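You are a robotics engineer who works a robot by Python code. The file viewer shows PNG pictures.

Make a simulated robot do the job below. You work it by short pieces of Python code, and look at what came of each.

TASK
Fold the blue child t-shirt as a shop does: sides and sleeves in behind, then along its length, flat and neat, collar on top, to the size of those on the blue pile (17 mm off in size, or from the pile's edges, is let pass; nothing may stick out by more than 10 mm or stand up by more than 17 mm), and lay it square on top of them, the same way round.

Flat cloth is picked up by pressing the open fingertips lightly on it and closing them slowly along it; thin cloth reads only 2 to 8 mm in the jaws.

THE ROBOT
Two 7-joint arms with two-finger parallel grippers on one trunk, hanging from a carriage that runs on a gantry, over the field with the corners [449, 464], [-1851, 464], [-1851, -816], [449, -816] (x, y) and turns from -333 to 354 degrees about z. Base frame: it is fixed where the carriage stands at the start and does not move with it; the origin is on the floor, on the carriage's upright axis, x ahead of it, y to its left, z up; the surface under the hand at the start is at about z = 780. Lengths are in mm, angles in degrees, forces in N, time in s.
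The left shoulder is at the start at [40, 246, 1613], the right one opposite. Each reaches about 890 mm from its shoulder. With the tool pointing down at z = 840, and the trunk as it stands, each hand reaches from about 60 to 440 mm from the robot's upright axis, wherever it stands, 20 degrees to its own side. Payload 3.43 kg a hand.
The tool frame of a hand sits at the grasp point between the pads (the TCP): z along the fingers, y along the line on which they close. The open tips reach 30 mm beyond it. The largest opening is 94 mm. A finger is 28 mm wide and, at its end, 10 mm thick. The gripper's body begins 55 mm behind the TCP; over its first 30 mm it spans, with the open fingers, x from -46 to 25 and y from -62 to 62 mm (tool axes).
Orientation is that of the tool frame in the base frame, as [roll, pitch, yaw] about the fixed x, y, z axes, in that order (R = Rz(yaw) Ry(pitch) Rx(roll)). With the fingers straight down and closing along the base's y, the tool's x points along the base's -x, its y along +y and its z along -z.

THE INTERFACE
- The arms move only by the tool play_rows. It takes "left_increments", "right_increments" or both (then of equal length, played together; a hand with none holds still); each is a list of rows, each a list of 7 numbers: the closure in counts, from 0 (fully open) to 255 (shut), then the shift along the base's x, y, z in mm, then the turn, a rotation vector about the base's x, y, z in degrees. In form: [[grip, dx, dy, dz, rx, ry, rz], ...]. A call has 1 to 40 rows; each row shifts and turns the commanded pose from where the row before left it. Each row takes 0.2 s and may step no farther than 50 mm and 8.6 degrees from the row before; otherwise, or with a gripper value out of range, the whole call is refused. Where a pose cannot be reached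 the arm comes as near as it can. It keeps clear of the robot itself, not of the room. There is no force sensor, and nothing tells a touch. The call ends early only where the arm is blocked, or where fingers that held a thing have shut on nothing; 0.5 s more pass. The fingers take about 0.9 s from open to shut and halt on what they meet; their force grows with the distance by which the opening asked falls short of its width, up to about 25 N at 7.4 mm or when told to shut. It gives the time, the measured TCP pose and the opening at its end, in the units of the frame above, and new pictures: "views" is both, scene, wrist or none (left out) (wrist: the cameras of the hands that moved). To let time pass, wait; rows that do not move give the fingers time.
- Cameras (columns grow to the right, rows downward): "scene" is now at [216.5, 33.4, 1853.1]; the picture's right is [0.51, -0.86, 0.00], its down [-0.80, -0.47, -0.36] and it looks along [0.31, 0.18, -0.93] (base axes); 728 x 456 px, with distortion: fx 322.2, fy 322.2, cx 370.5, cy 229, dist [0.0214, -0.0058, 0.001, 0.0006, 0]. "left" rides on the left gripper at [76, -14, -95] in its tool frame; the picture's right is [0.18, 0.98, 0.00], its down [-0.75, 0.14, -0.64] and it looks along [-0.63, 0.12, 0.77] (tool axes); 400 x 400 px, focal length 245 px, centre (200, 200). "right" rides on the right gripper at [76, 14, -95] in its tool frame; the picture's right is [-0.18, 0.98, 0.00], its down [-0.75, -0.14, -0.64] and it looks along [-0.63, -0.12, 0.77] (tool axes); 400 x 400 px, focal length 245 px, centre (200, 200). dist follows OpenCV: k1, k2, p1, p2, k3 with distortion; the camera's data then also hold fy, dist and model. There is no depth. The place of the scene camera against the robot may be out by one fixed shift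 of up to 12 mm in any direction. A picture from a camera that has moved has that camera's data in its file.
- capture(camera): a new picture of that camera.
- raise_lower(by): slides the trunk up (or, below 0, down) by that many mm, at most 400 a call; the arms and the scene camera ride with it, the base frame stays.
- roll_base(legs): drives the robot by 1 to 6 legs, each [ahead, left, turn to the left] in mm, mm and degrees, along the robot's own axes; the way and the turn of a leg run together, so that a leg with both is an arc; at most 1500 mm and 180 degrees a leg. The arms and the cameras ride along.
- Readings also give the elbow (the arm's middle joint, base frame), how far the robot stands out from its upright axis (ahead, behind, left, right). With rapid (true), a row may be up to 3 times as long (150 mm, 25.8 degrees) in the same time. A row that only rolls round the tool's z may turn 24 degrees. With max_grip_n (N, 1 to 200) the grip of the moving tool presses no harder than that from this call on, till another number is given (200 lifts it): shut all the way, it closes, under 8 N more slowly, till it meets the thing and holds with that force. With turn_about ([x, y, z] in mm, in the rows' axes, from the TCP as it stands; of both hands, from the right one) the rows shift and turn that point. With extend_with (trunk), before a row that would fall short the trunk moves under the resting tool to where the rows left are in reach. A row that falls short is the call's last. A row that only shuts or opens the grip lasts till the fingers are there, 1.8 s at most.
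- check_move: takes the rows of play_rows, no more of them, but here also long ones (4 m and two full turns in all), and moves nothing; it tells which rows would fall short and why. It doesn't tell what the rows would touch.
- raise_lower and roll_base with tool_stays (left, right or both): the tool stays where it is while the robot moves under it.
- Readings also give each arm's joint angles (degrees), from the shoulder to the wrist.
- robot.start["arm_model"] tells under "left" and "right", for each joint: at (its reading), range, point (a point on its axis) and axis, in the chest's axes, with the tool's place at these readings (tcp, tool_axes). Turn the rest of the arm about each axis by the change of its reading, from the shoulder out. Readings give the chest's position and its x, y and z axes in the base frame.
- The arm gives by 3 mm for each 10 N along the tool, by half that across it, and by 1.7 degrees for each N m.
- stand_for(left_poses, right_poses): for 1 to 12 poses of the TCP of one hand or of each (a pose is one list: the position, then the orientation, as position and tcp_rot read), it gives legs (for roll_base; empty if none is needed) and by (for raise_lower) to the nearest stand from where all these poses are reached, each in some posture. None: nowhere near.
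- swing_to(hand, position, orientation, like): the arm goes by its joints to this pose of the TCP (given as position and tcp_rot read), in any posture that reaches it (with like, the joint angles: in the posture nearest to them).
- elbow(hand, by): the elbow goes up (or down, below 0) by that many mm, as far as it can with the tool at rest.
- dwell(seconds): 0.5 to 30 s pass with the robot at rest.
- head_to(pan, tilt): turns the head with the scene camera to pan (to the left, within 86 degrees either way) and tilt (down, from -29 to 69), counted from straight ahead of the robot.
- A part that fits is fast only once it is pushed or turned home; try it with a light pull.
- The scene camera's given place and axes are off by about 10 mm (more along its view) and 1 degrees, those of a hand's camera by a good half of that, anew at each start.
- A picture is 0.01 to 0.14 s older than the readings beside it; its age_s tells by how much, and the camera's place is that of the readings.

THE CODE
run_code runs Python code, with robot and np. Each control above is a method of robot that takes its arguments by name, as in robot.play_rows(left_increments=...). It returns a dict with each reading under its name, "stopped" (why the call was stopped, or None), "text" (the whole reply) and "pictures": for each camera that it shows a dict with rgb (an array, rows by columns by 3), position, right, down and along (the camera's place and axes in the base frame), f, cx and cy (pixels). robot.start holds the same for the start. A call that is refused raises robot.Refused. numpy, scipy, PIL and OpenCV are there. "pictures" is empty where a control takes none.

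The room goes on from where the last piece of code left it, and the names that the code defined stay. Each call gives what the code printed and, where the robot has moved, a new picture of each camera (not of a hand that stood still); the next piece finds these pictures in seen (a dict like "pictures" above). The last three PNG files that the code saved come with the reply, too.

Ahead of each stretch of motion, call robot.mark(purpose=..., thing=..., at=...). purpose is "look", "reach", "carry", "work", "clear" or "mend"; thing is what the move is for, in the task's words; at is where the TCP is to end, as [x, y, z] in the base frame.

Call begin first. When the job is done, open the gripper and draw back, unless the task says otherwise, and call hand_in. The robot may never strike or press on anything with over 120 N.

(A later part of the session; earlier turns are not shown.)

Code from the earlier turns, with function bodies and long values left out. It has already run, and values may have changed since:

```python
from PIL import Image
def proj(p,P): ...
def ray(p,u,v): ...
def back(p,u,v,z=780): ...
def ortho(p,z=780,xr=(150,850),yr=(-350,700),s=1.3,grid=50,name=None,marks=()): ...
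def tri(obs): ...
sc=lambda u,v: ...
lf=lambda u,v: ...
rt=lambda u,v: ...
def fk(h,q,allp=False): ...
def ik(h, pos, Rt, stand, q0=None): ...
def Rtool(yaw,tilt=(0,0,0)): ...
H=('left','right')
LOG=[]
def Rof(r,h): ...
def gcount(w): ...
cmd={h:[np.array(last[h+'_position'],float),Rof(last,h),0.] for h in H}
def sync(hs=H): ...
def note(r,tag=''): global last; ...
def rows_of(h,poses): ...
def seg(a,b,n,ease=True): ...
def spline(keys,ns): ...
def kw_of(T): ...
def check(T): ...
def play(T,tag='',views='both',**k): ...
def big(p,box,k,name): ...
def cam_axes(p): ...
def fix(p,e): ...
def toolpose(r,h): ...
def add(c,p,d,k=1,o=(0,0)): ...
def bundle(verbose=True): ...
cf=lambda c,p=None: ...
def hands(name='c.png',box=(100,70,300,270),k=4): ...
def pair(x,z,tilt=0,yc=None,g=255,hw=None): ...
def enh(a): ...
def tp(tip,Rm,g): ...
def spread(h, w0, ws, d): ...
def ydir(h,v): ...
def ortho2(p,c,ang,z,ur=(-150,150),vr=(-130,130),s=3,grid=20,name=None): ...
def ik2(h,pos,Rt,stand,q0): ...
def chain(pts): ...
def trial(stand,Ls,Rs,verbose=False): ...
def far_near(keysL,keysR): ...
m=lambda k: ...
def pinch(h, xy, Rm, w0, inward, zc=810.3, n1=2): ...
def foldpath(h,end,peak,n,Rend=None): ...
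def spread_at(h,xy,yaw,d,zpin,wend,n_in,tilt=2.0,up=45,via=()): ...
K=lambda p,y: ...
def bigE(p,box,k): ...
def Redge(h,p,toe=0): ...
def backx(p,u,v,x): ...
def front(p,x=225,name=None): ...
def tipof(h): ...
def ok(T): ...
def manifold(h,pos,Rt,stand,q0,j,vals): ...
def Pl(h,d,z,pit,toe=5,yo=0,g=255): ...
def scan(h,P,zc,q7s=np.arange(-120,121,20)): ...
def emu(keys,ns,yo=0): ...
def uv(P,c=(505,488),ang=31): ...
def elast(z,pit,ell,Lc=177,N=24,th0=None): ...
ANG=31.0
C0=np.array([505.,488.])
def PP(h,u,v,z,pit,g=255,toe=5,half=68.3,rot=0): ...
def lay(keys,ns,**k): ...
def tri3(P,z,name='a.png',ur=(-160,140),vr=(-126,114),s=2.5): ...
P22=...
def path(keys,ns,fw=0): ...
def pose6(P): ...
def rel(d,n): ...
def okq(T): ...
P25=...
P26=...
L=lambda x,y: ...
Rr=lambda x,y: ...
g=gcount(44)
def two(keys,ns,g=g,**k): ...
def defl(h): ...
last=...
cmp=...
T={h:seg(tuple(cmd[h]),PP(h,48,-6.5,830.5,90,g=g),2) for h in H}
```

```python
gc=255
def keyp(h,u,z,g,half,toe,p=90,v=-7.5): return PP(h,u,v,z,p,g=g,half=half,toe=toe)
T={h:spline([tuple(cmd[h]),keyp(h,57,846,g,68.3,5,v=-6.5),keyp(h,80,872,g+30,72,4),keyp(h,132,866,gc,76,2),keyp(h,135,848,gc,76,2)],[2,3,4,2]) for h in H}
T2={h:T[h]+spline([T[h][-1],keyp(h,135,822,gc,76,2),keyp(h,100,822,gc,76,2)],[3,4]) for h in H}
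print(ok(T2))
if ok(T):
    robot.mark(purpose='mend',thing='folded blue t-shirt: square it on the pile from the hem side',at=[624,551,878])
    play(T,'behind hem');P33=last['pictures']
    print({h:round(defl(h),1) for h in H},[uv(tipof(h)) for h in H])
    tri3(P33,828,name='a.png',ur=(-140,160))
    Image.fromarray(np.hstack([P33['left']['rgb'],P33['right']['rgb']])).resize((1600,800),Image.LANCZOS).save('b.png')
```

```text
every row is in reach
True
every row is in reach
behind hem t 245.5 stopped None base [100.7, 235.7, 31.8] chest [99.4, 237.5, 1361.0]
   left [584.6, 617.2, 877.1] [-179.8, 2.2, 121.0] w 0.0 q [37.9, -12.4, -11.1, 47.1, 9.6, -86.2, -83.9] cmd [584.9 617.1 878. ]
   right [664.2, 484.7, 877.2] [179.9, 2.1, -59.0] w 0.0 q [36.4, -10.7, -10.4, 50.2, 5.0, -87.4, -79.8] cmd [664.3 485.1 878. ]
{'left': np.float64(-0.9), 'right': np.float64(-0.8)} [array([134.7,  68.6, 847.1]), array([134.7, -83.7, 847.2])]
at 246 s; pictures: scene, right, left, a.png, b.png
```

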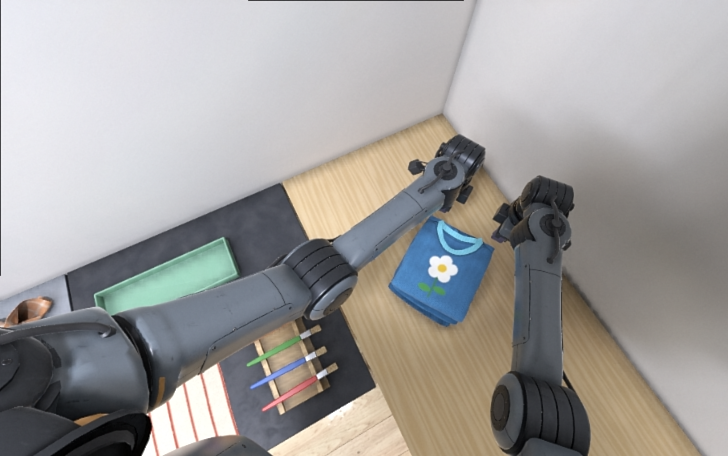

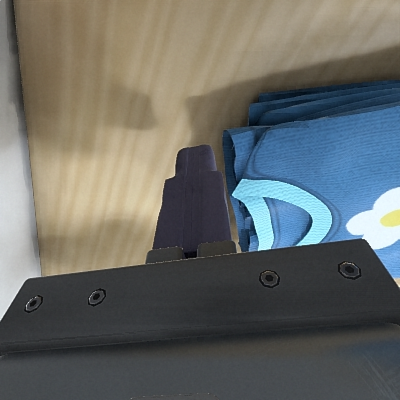

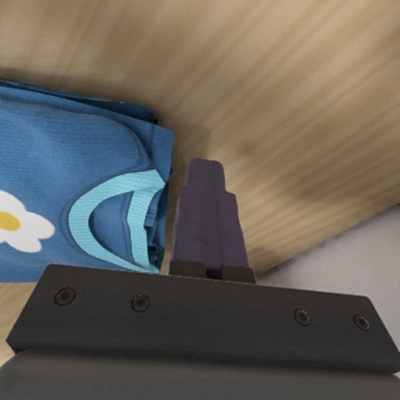

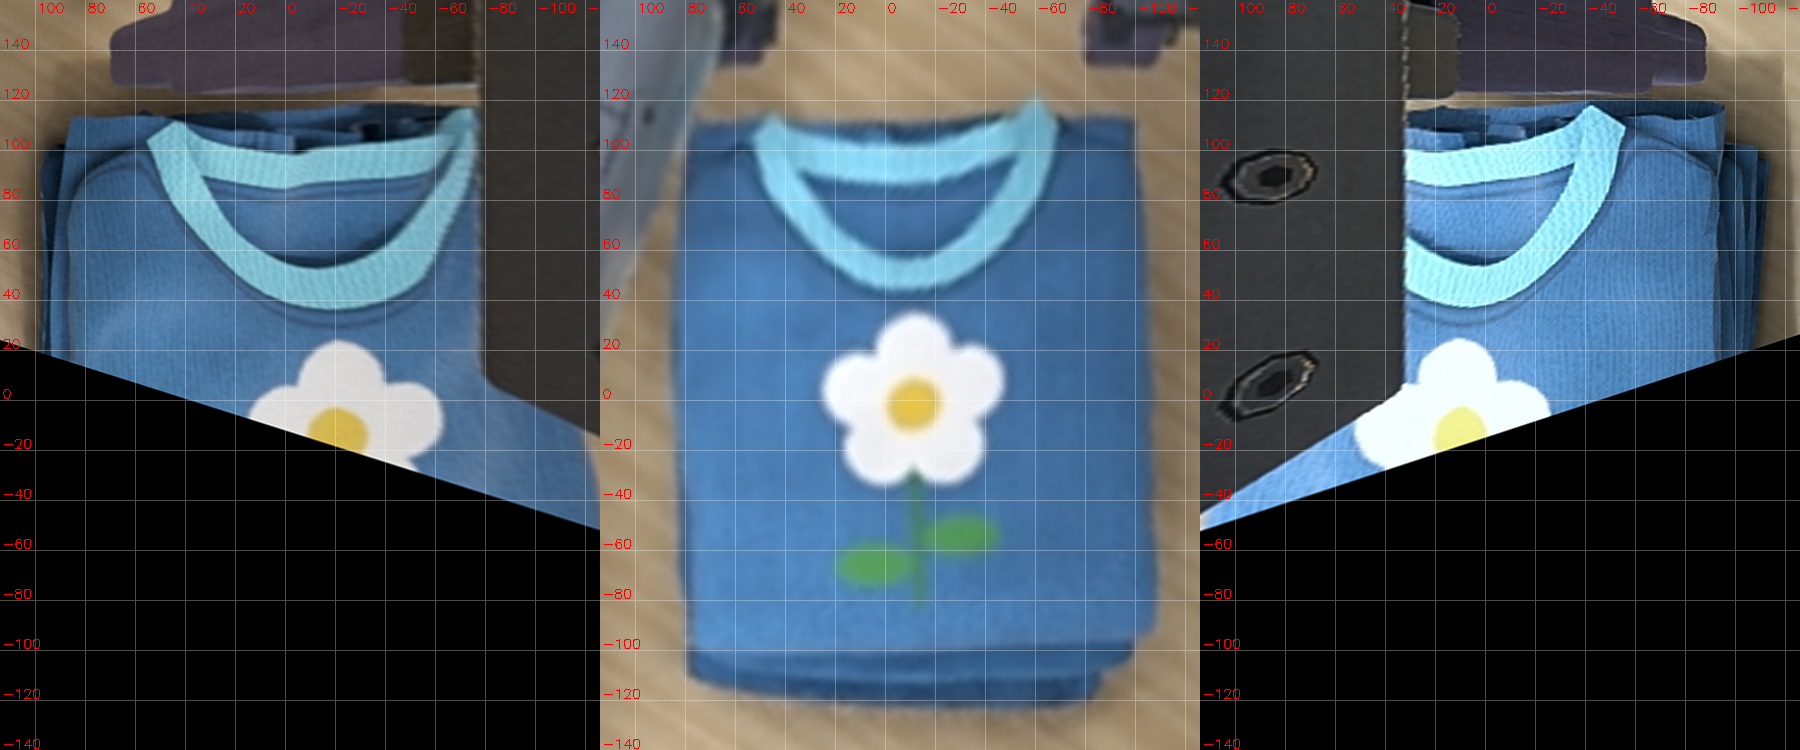

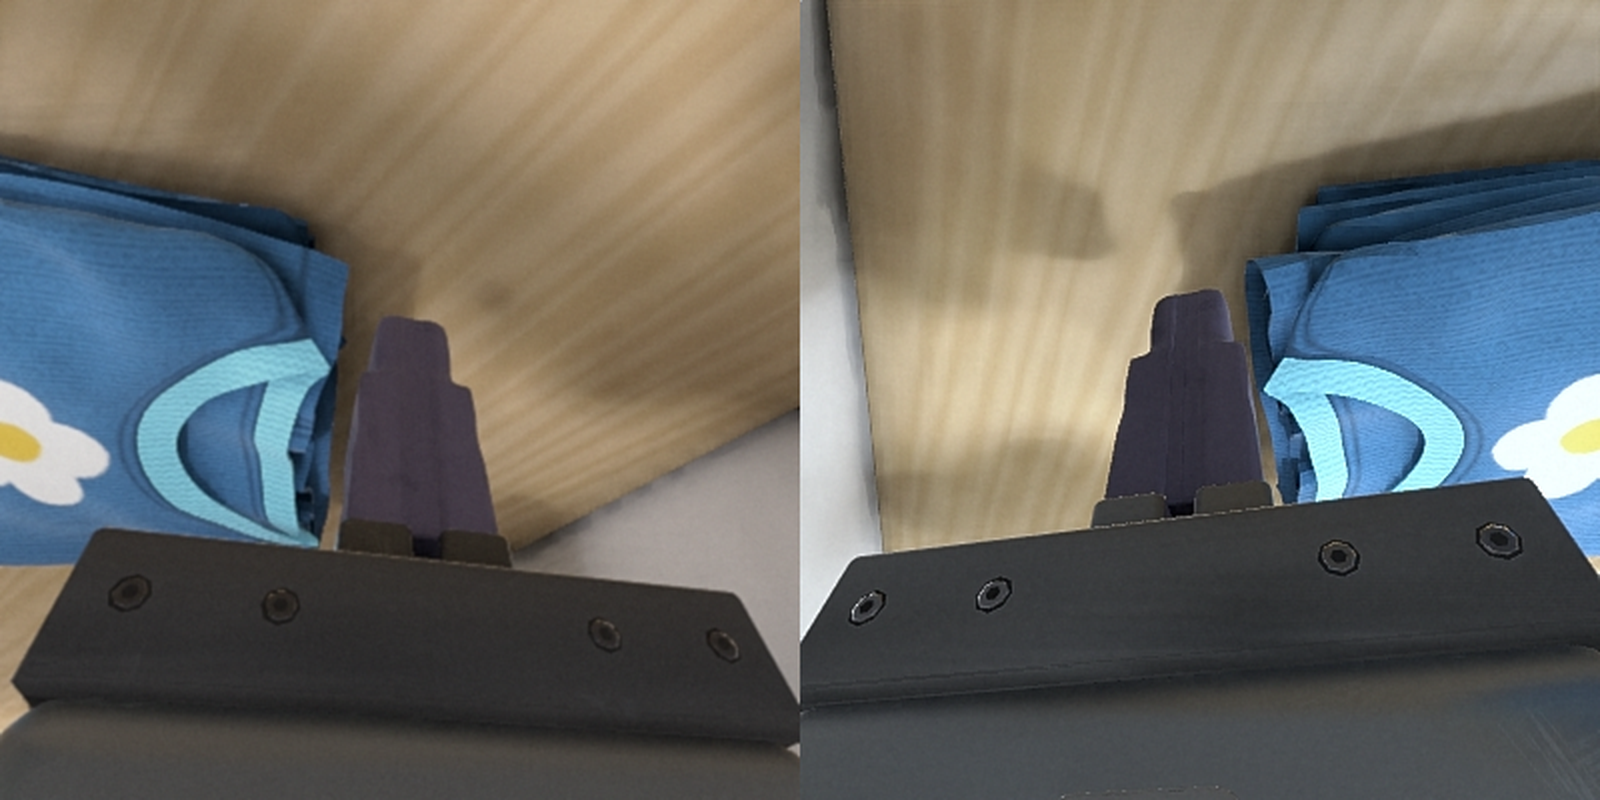

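```python
T={h:spline([tuple(cmd[h]),keyp(h,134,824,gc,76,2),keyp(h,128,822,gc,76,2),keyp(h,114,822,gc,76,2)],[3,2,4]) for h in H}
if ok(T):
    robot.mark(purpose='mend',thing='folded blue t-shirt: square it on the pile from the hem side',at=[607,540,852])
    play(T,'push1');P34=last['pictures']
    print({h:round(defl(h),1) for h in H},[uv(tipof(h)) for h in H])
    cmp(P33,P34,828)
    Image.fromarray(np.hstack([np.array(Image.fromarray(P34[h]['rgb']).crop(b).resize((800,800),Image.LANCZOS)) for h,b in (('left',(30,60,270,300)),('right',(130,50,370,290)))])).save('b.png')
```

```text
every row is in reach
push1 t 247.8 stopped None base [100.7, 235.7, 31.8] chest [99.8, 237.7, 1361.5]
   left [566.7, 606.5, 851.8] [-179.9, 2.2, 121.0] w 0.0 q [33.5, -12.4, -12.2, 49.8, 13.7, -84.6, -87.2] cmd [566.9 606.3 852. ]
   right [647.1, 474.4, 851.2] [-180.0, 2.1, -59.0] w 0.0 q [32.3, -10.2, -11.4, 52.5, 4.8, -85.6, -79.2] cmd [646.3 474.2 852. ]
{'left': np.float64(-0.2), 'right': np.float64(-0.8)} [array([113.9,  68.6, 821.8]), array([114.8, -83.7, 821.2])]
at 248 s; pictures: scene, right, left, a.png, b.png
```

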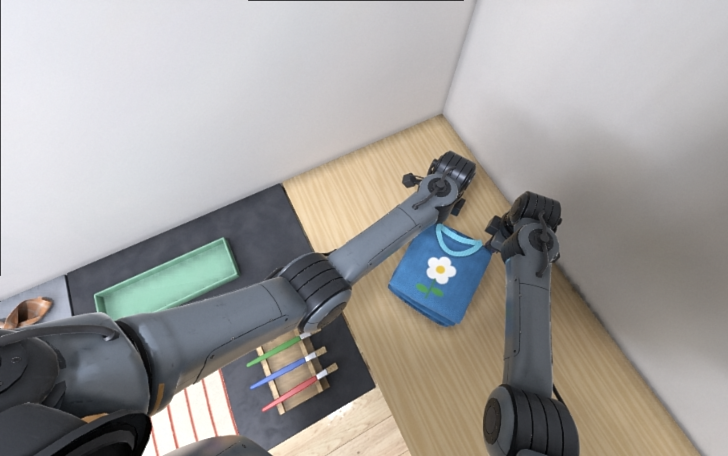

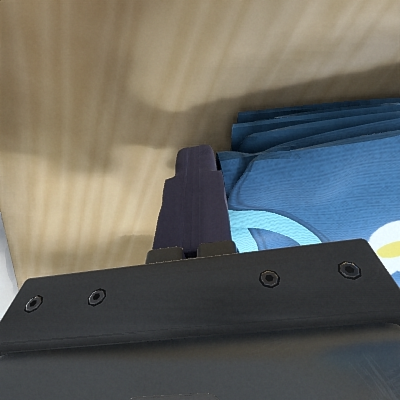

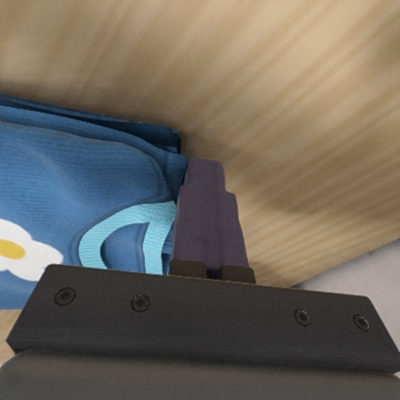

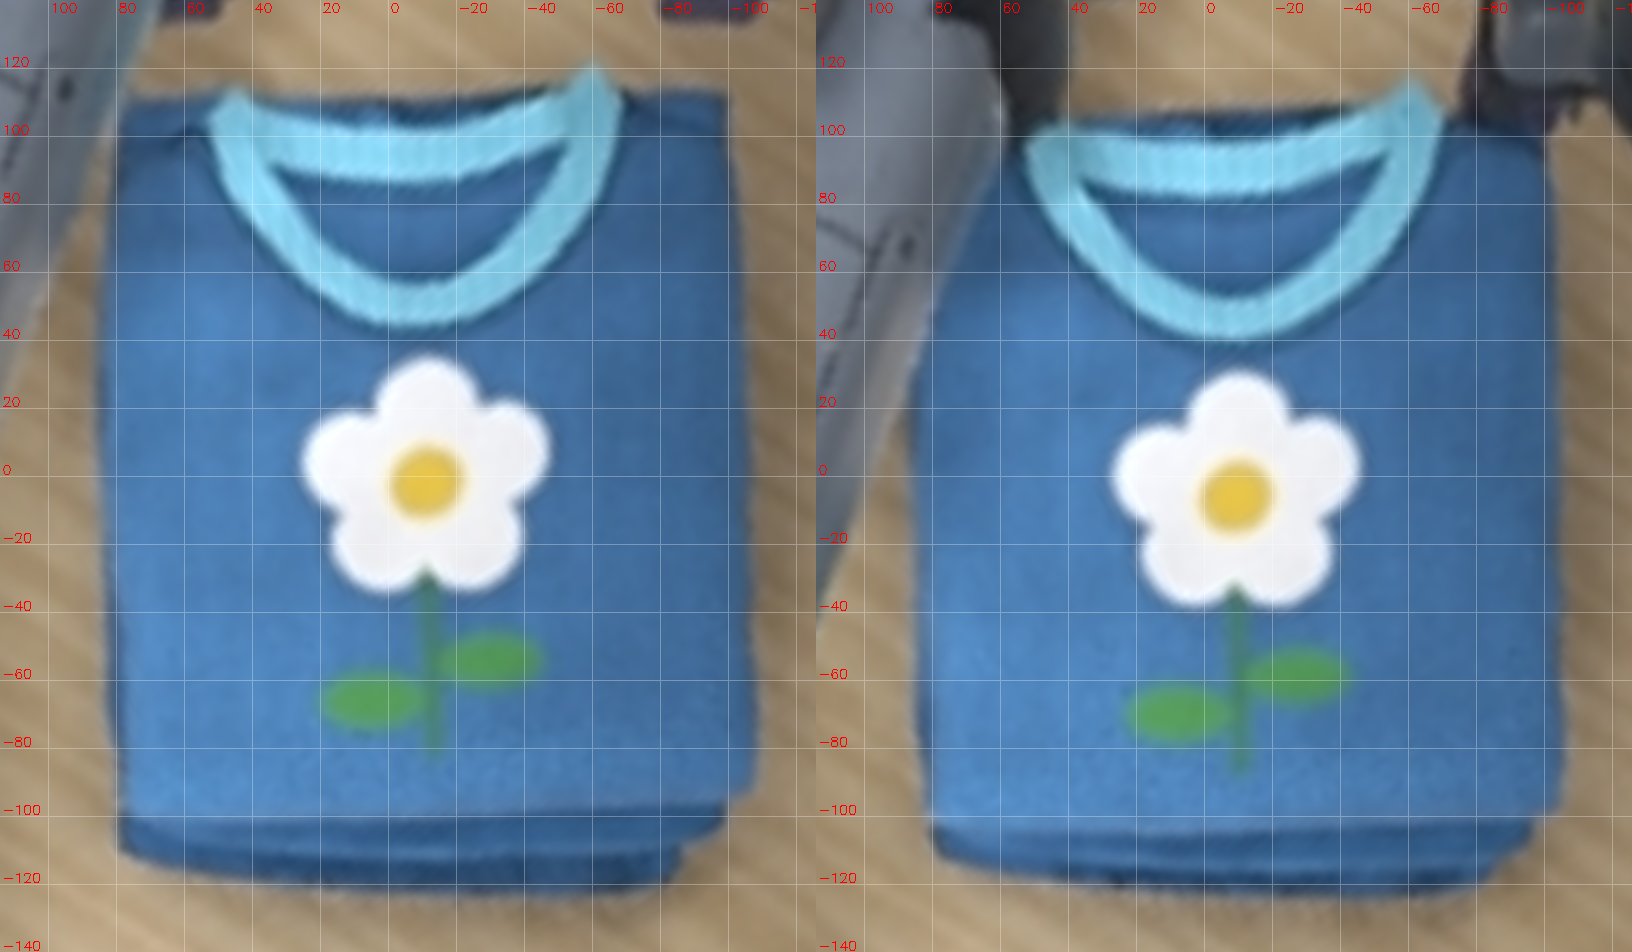

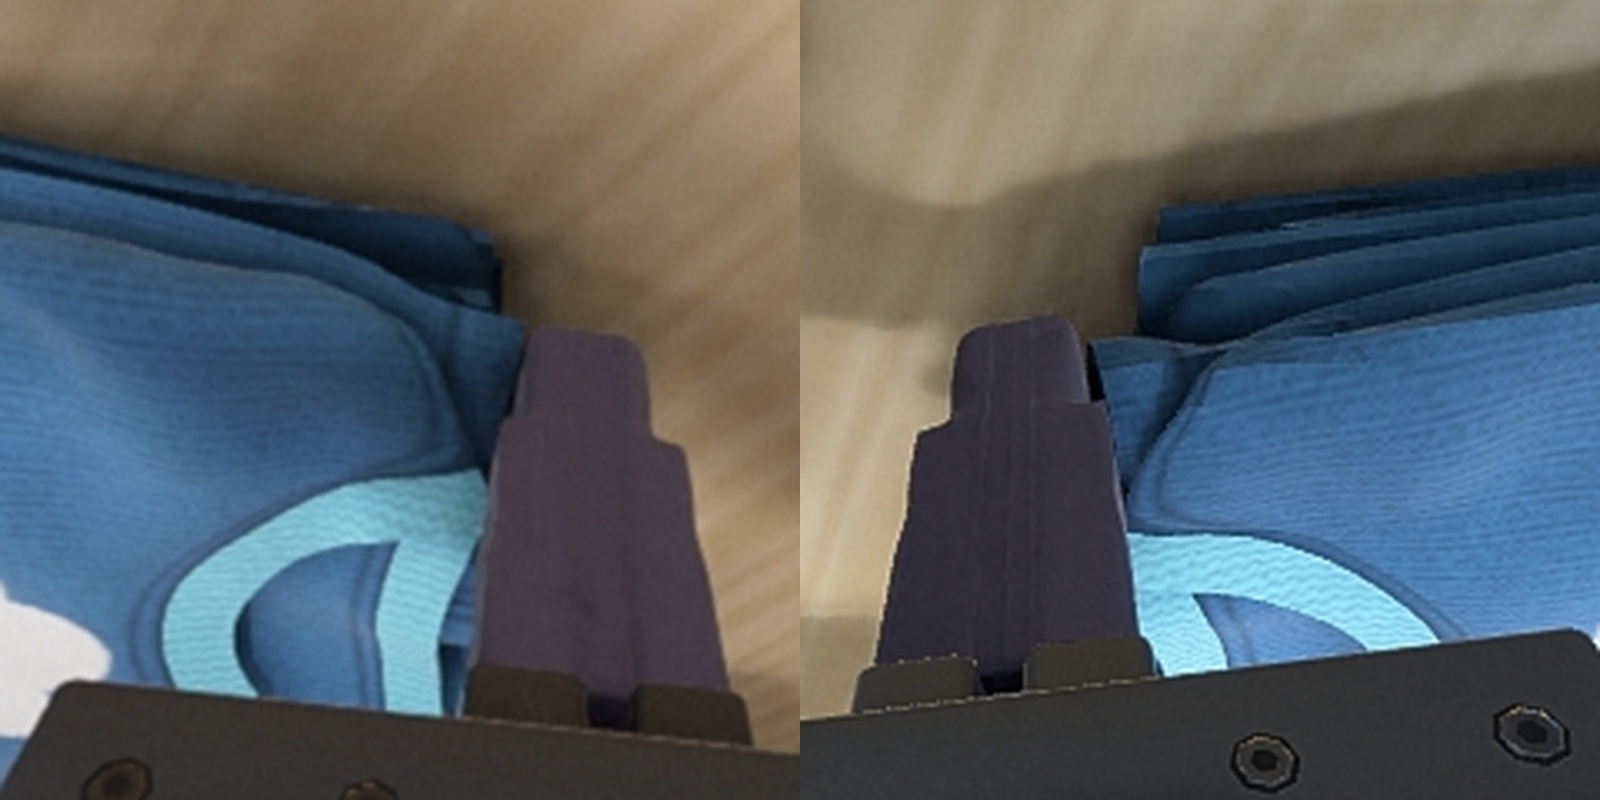

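```python
T={'left':seg(tuple(cmd['left']),keyp('left',106.5,822,gc,79.5,2),4),'right':seg(tuple(cmd['right']),keyp('right',106,822.3,gc,76,2),4)}
if ok(T):
    play(T,'push2');P35=last['pictures']
    print({h:round(defl(h),1) for h in H},[uv(tipof(h)) for h in H])
    cmp(P34,P35,828)
    Image.fromarray(np.hstack([np.array(Image.fromarray(P35[h]['rgb']).crop(b).resize((800,800),Image.LANCZOS)) for h,b in (('left',(30,60,270,300)),('right',(130,50,370,290)))])).save('b.png')
```

```text
every row is in reach
push2 t 248.8 stopped None base [100.7, 235.7, 31.8] chest [99.6, 237.7, 1361.5]
   left [558.6, 605.5, 851.6] [-179.9, 2.2, 121.0] w 0.0 q [31.6, -11.8, -12.8, 53.0, 13.9, -85.8, -87.4] cmd [558.7 605.5 852. ]
   right [640.0, 470.5, 851.5] [-180.0, 2.1, -59.0] w 0.0 q [30.4, -9.9, -12.0, 55.5, 4.9, -86.7, -79.0] cmd [639.4 470.1 852.3]
{'left': np.float64(-0.4), 'right': np.float64(-0.8)} [array([106.4,  72. , 821.6]), array([106.7, -83.4, 821.5])]
at 249 s; pictures: scene, right, left, a.png, b.png
```

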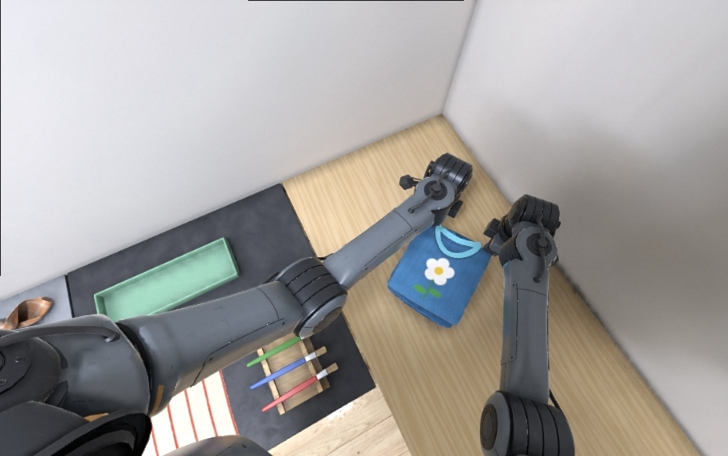

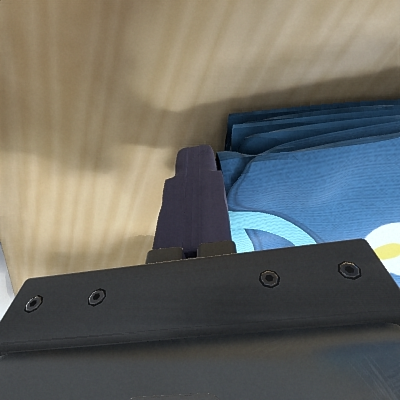

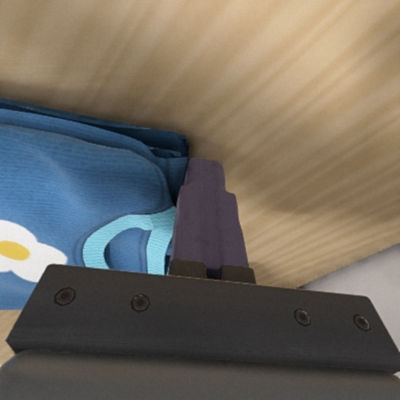

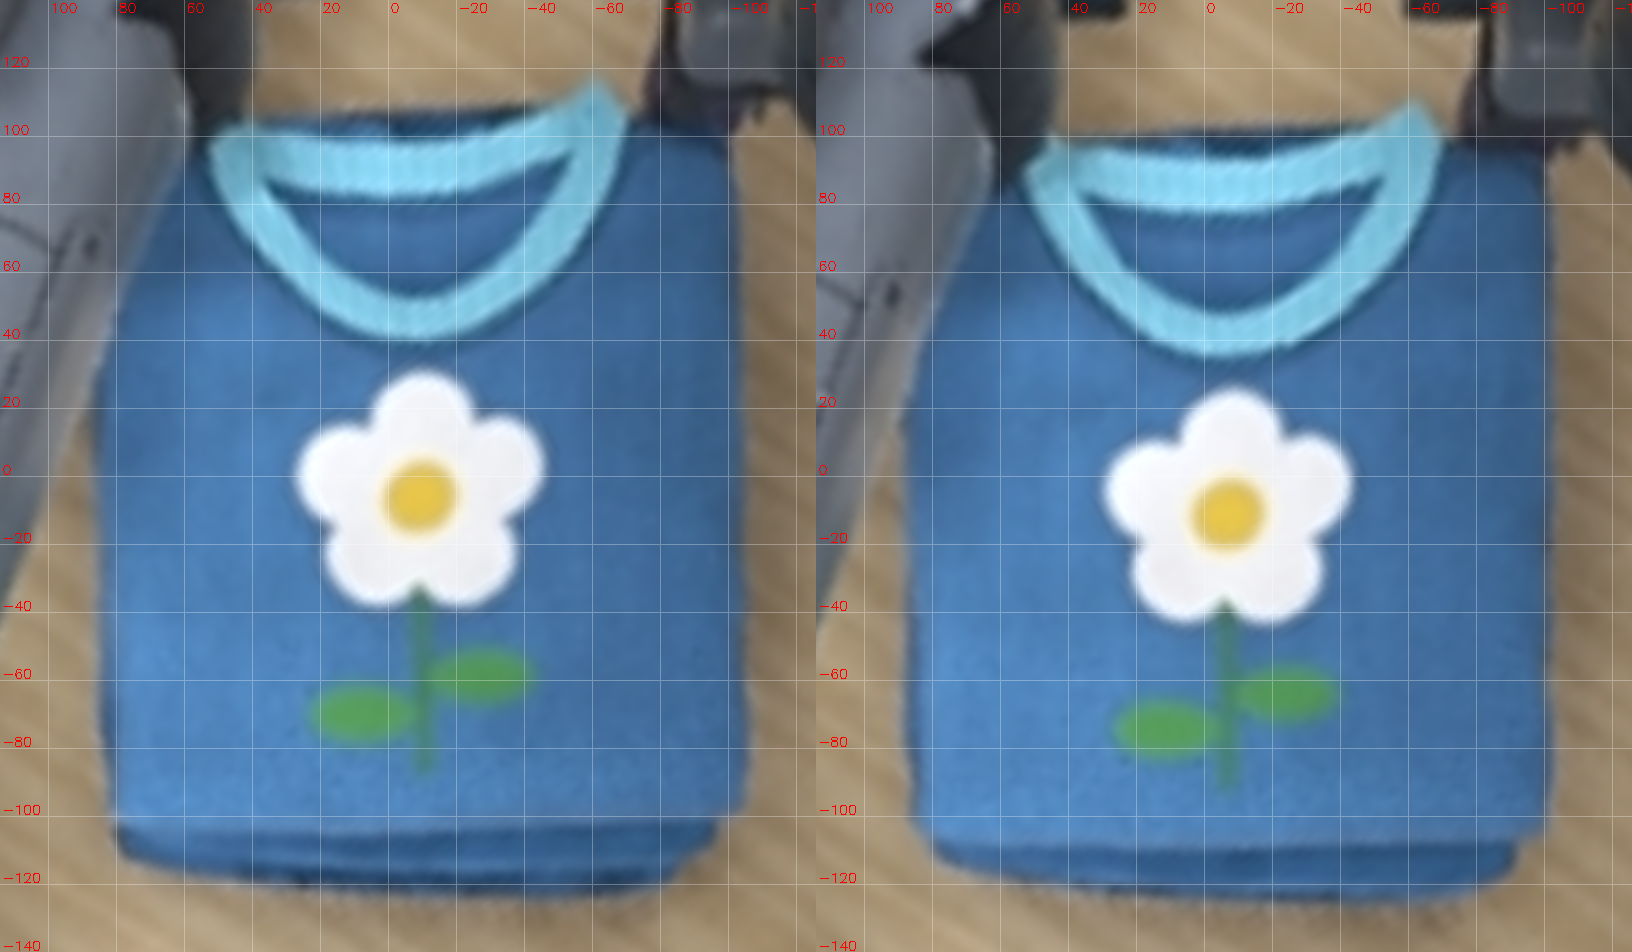

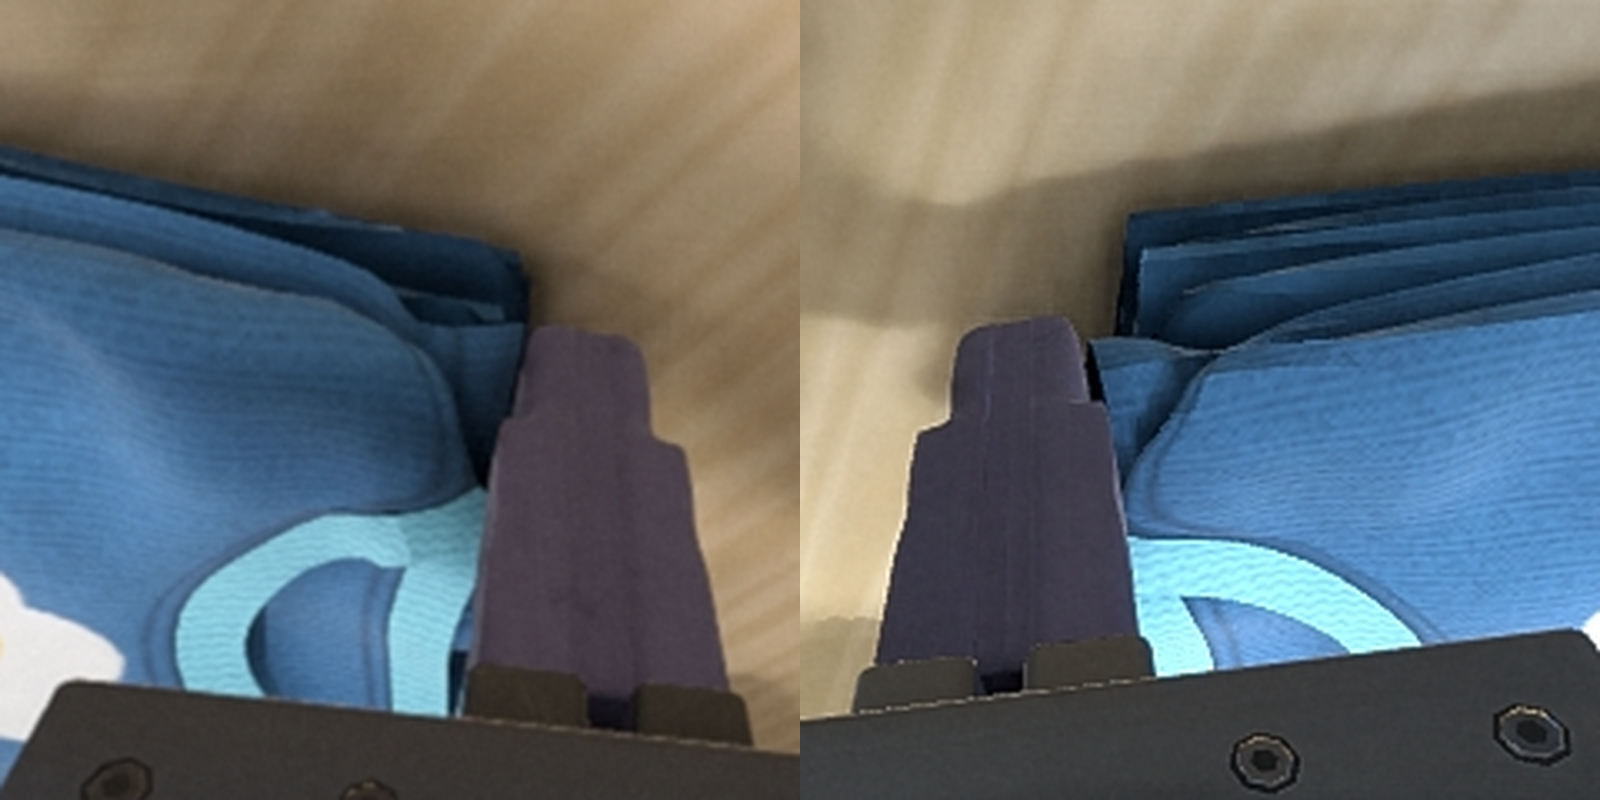

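```python
def row(Ps,cam,z,ur,vr,s,gam=0.6):
    o=[]
    for P in Ps:
        im=ortho2(cf(cam,P[cam]),C0,ANG,z,ur=ur,vr=vr,s=s,grid=10)
        o.append((255*(im/255.)**gam).astype(np.uint8))
    return np.hstack(o)
Ps_=[P22,P26,P33,P34,P35]
a=row(Ps_,'right',808,(40,130),(-125,-55),5);b=row(Ps_,'left',808,(40,130),(45,115),5)
Image.fromarray(np.vstack([a,b])).save('a.png')
Image.fromarray(np.vstack([row([P],'scene',805,(-135,-85),(-120,100),5,0.7) for P in (P25,P33,P34,P35)])).save('b.png')
```

```text
at 249 s; pictures: a.png, b.png
```

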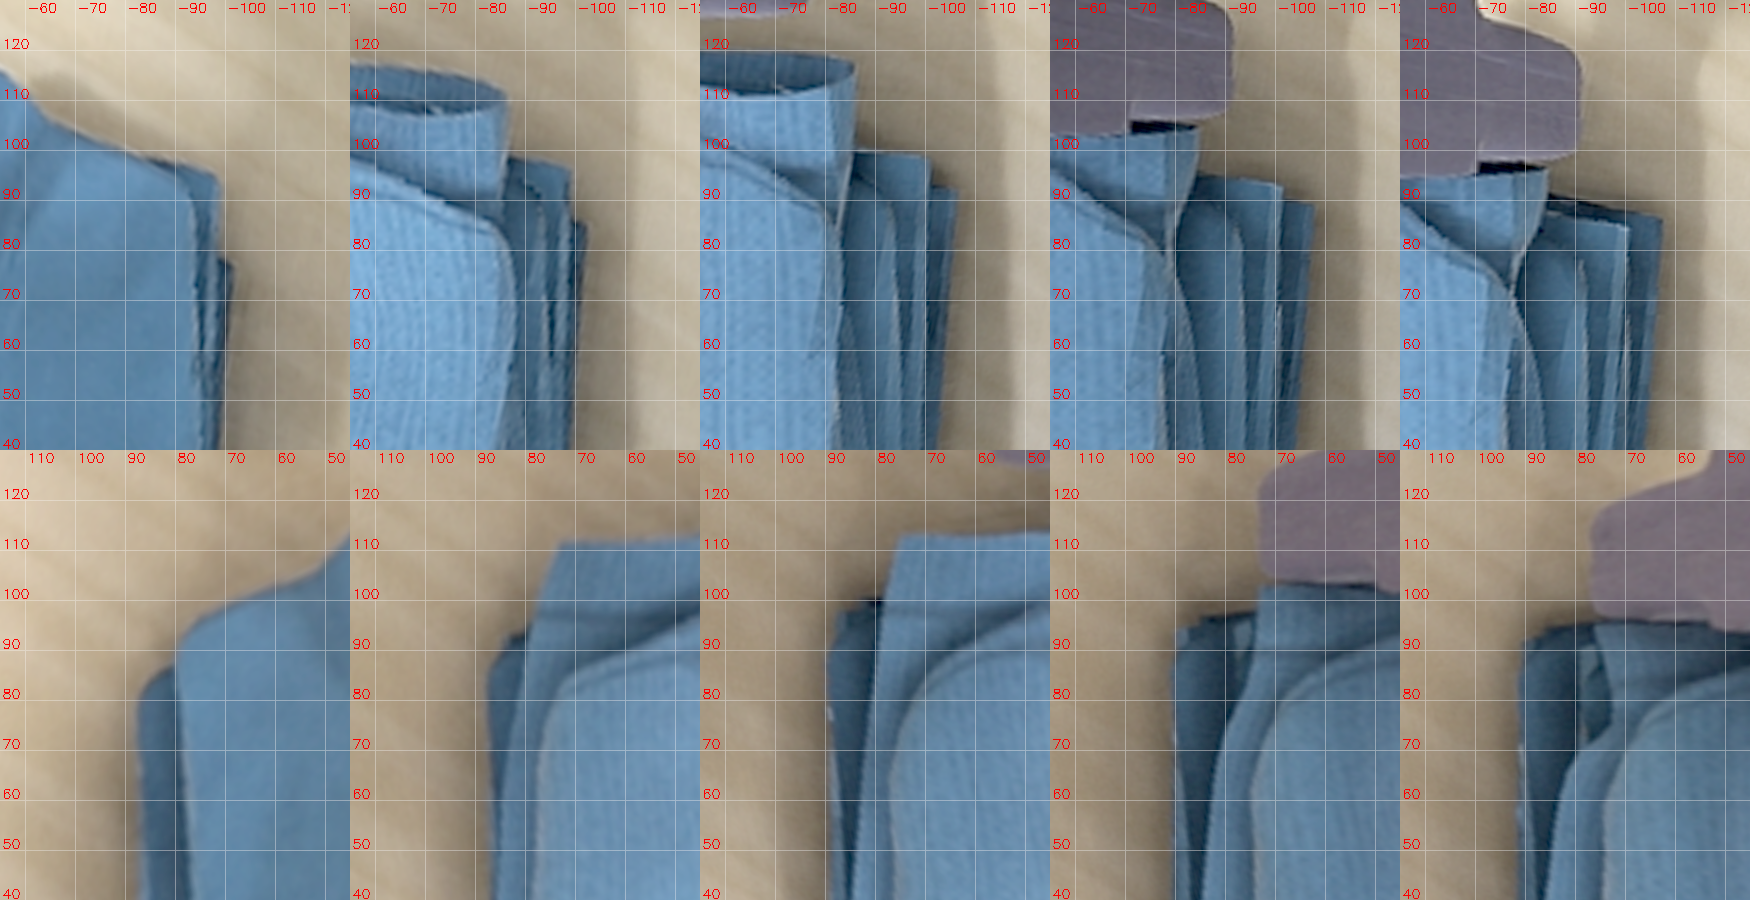

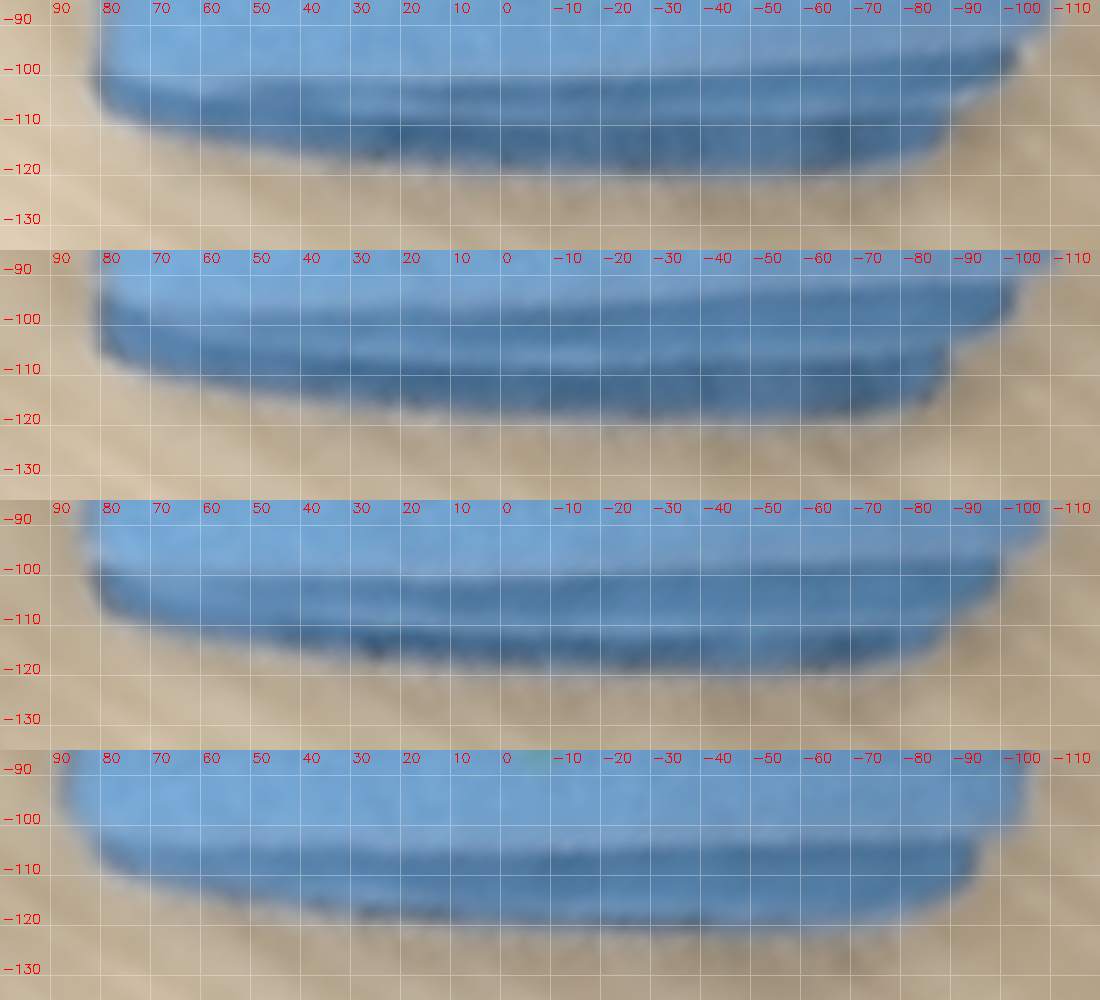

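```python
robot.mark(purpose='mend',thing='folded blue t-shirt: draw it back on the pile',at=[456,457,880])
def vc(u): return -2.8-0.03*u
def kp(h,u,z,g,half=68.3,toe=5,p=90): return PP(h,u,vc(u),z,p,g=g,half=half,toe=toe,rot=-1.7)
T={h:spline([tuple(cmd[h]),keyp(h,115,826,gc,79.5 if h=='left' else 76,2),keyp(h,118,862,gc,77,2),kp(h,60,895,gc-50,73,3.5),kp(h,-45,872,g),kp(h,-58,851,g)],[2,3,3,4,2]) for h in H}
if ok(T):
    play(T,'hover fold 2');P36=last['pictures']
    print({h:round(defl(h),1) for h in H},[uv(tipof(h)) for h in H])
    tri3(P36,830,name='a.png')
    Image.fromarray(np.hstack([P36['left']['rgb'],P36['right']['rgb']])).resize((1600,800),Image.LANCZOS).save('b.png')
```

```text
every row is in reach
hover fold 2 t 252.2 stopped None base [100.7, 235.7, 31.8] chest [99.6, 237.8, 1361.1]
   left [421.3, 519.0, 880.3] [-179.7, 4.6, 119.3] w 43.8 q [3.7, -2.9, -25.1, 97.4, 17.9, -101.1, -84.6] cmd [421.1 519.1 880.9]
   right [490.7, 395.6, 879.7] [179.9, 4.8, -60.7] w 44.2 q [2.3, -3.0, -24.4, 98.8, 14.2, -100.4, -77.2] cmd [490.5 395.4 880.9]
{'left': np.float64(-0.6), 'right': np.float64(-1.2)} [array([-56. ,  67.3, 850.4]), array([-59.8, -69.3, 849.8])]
at 252 s; pictures: scene, right, left, a.png, b.png
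```

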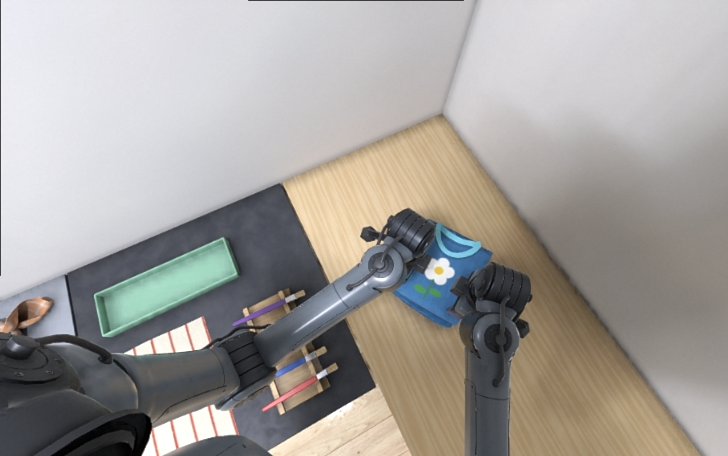

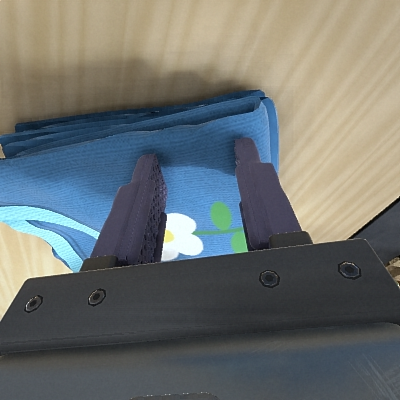

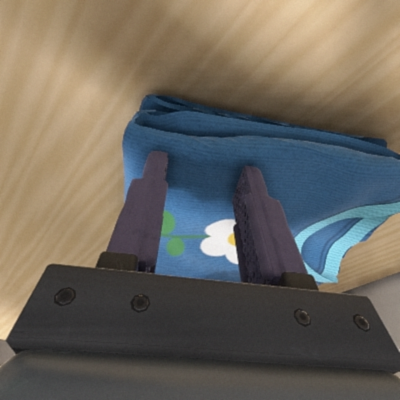

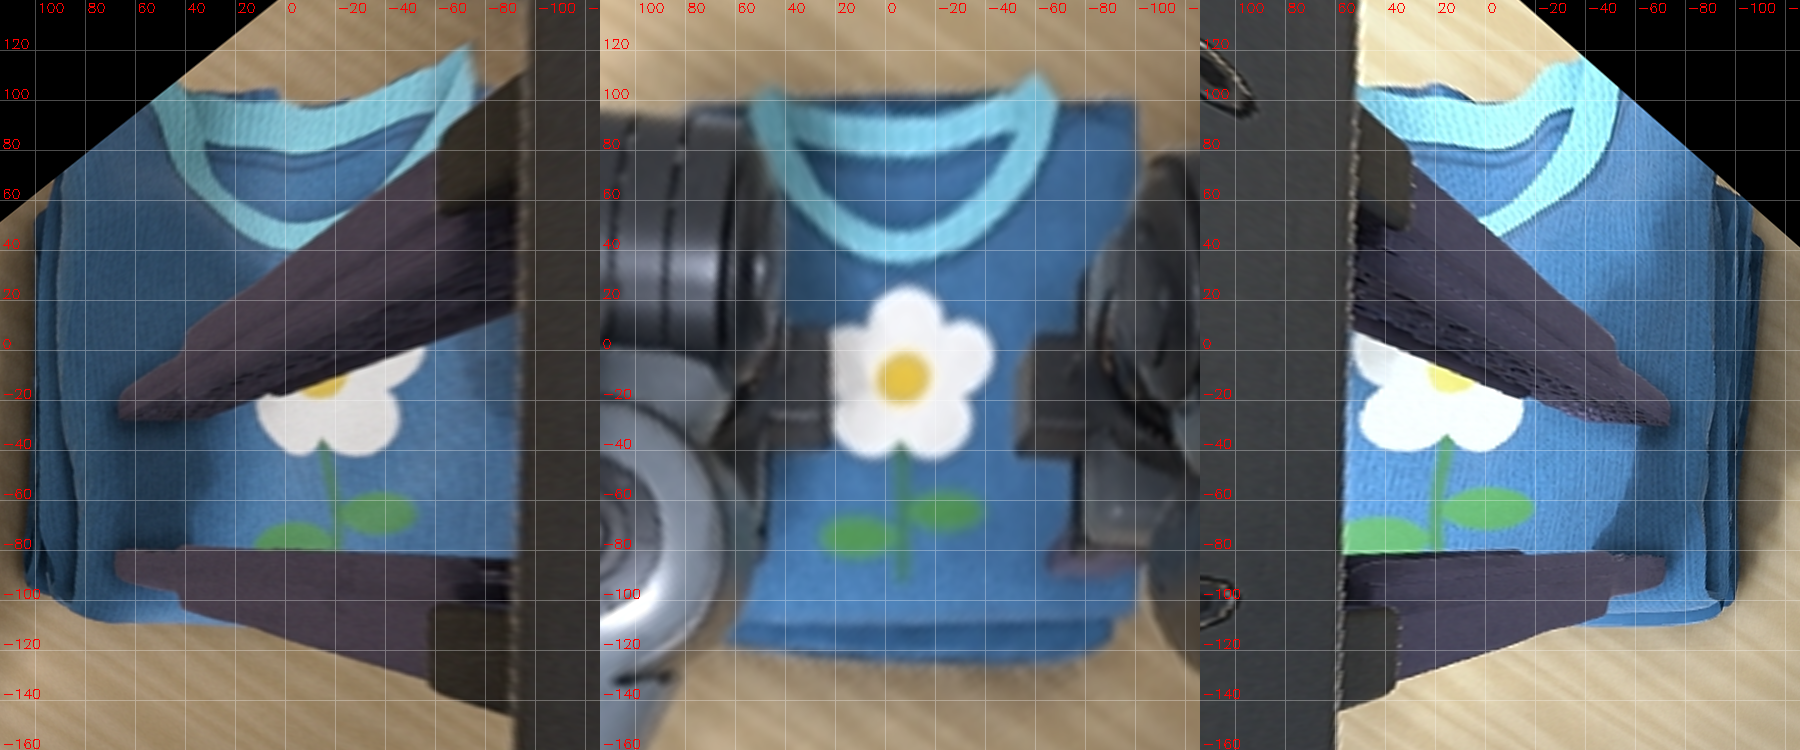

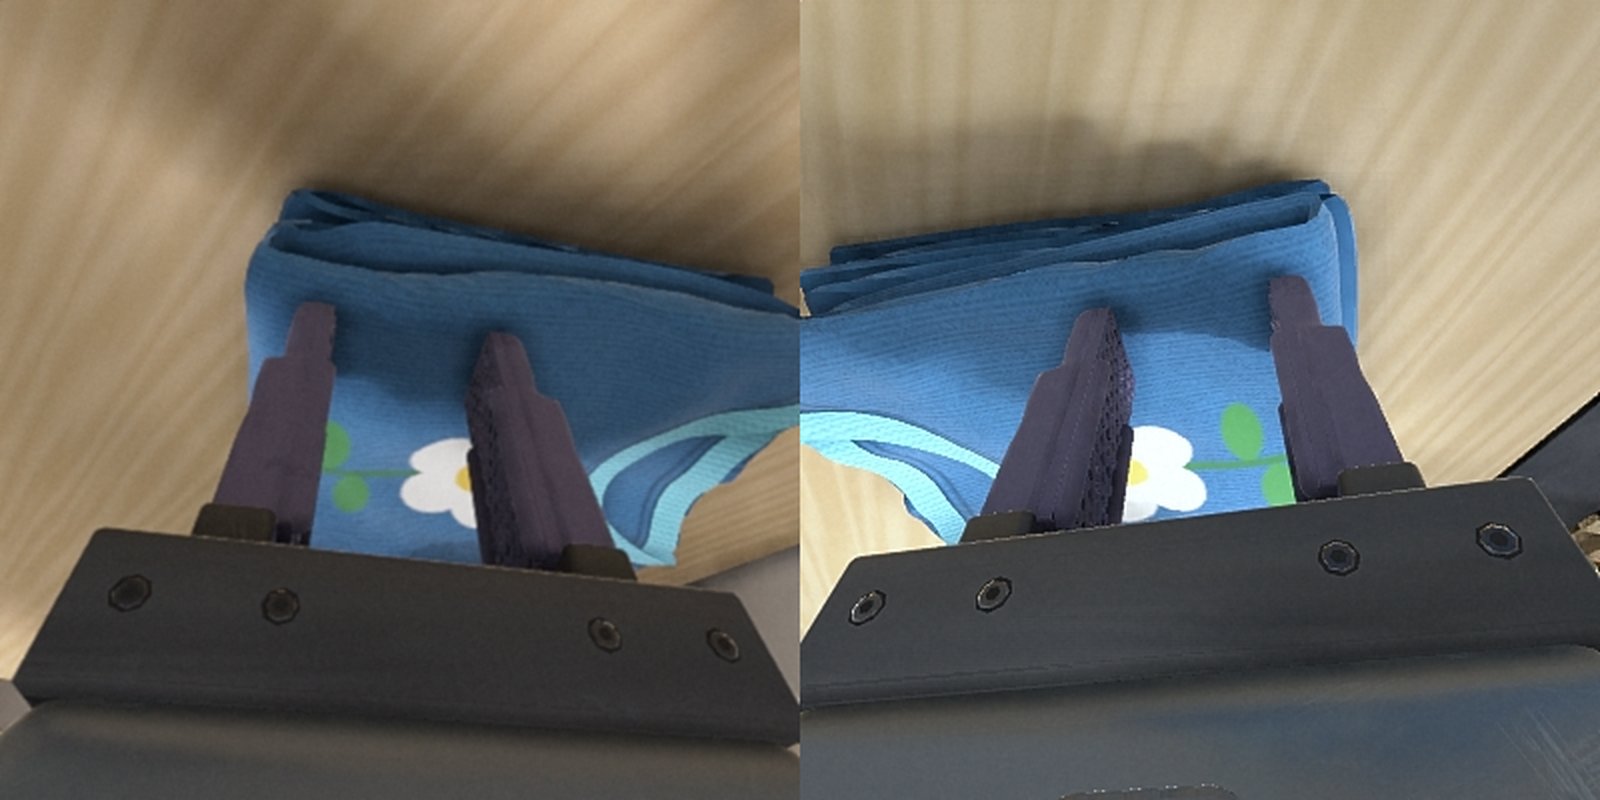

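```python
T={h:seg(tuple(cmd[h]),kp(h,-58,833,g),3) for h in H}
for h in H: T[h]+=[T[h][-1]]+seg(T[h][-1],kp(h,-75,833,g),5)
if ok(T):
    robot.mark(purpose='mend',thing='folded blue t-shirt: draw it back on the pile',at=[441,449,863])
    play(T,'slide2');P37=last['pictures']
    print({h:round(defl(h),1) for h in H},[uv(tipof(h)) for h in H])
    cmp(P36,P37,828)
    Image.fromarray(np.hstack([P37['left']['rgb'],P37['right']['rgb']])).resize((1600,800),Image.LANCZOS).save('b.png')
```

```text
every row is in reach
slide2 t 254.5 stopped None base [100.7, 235.7, 31.8] chest [99.9, 237.9, 1361.1]
   left [406.7, 510.8, 862.8] [180.0, 5.1, 119.2] w 43.8 q [0.3, -2.6, -25.0, 98.3, 17.5, -98.2, -84.7] cmd [406.3 510.7 862.9]
   right [476.9, 387.4, 862.7] [180.0, 4.8, -60.7] w 44.2 q [-0.6, -2.4, -24.9, 99.3, 14.0, -97.8, -76.7] cmd [475.7 387.1 862.9]
{'left': np.float64(-0.1), 'right': np.float64(-0.2)} [array([-72.6,  67.5, 832.9]), array([-75.8, -69.2, 832.8])]
at 255 s; pictures: scene, right, left, a.png, b.png
```

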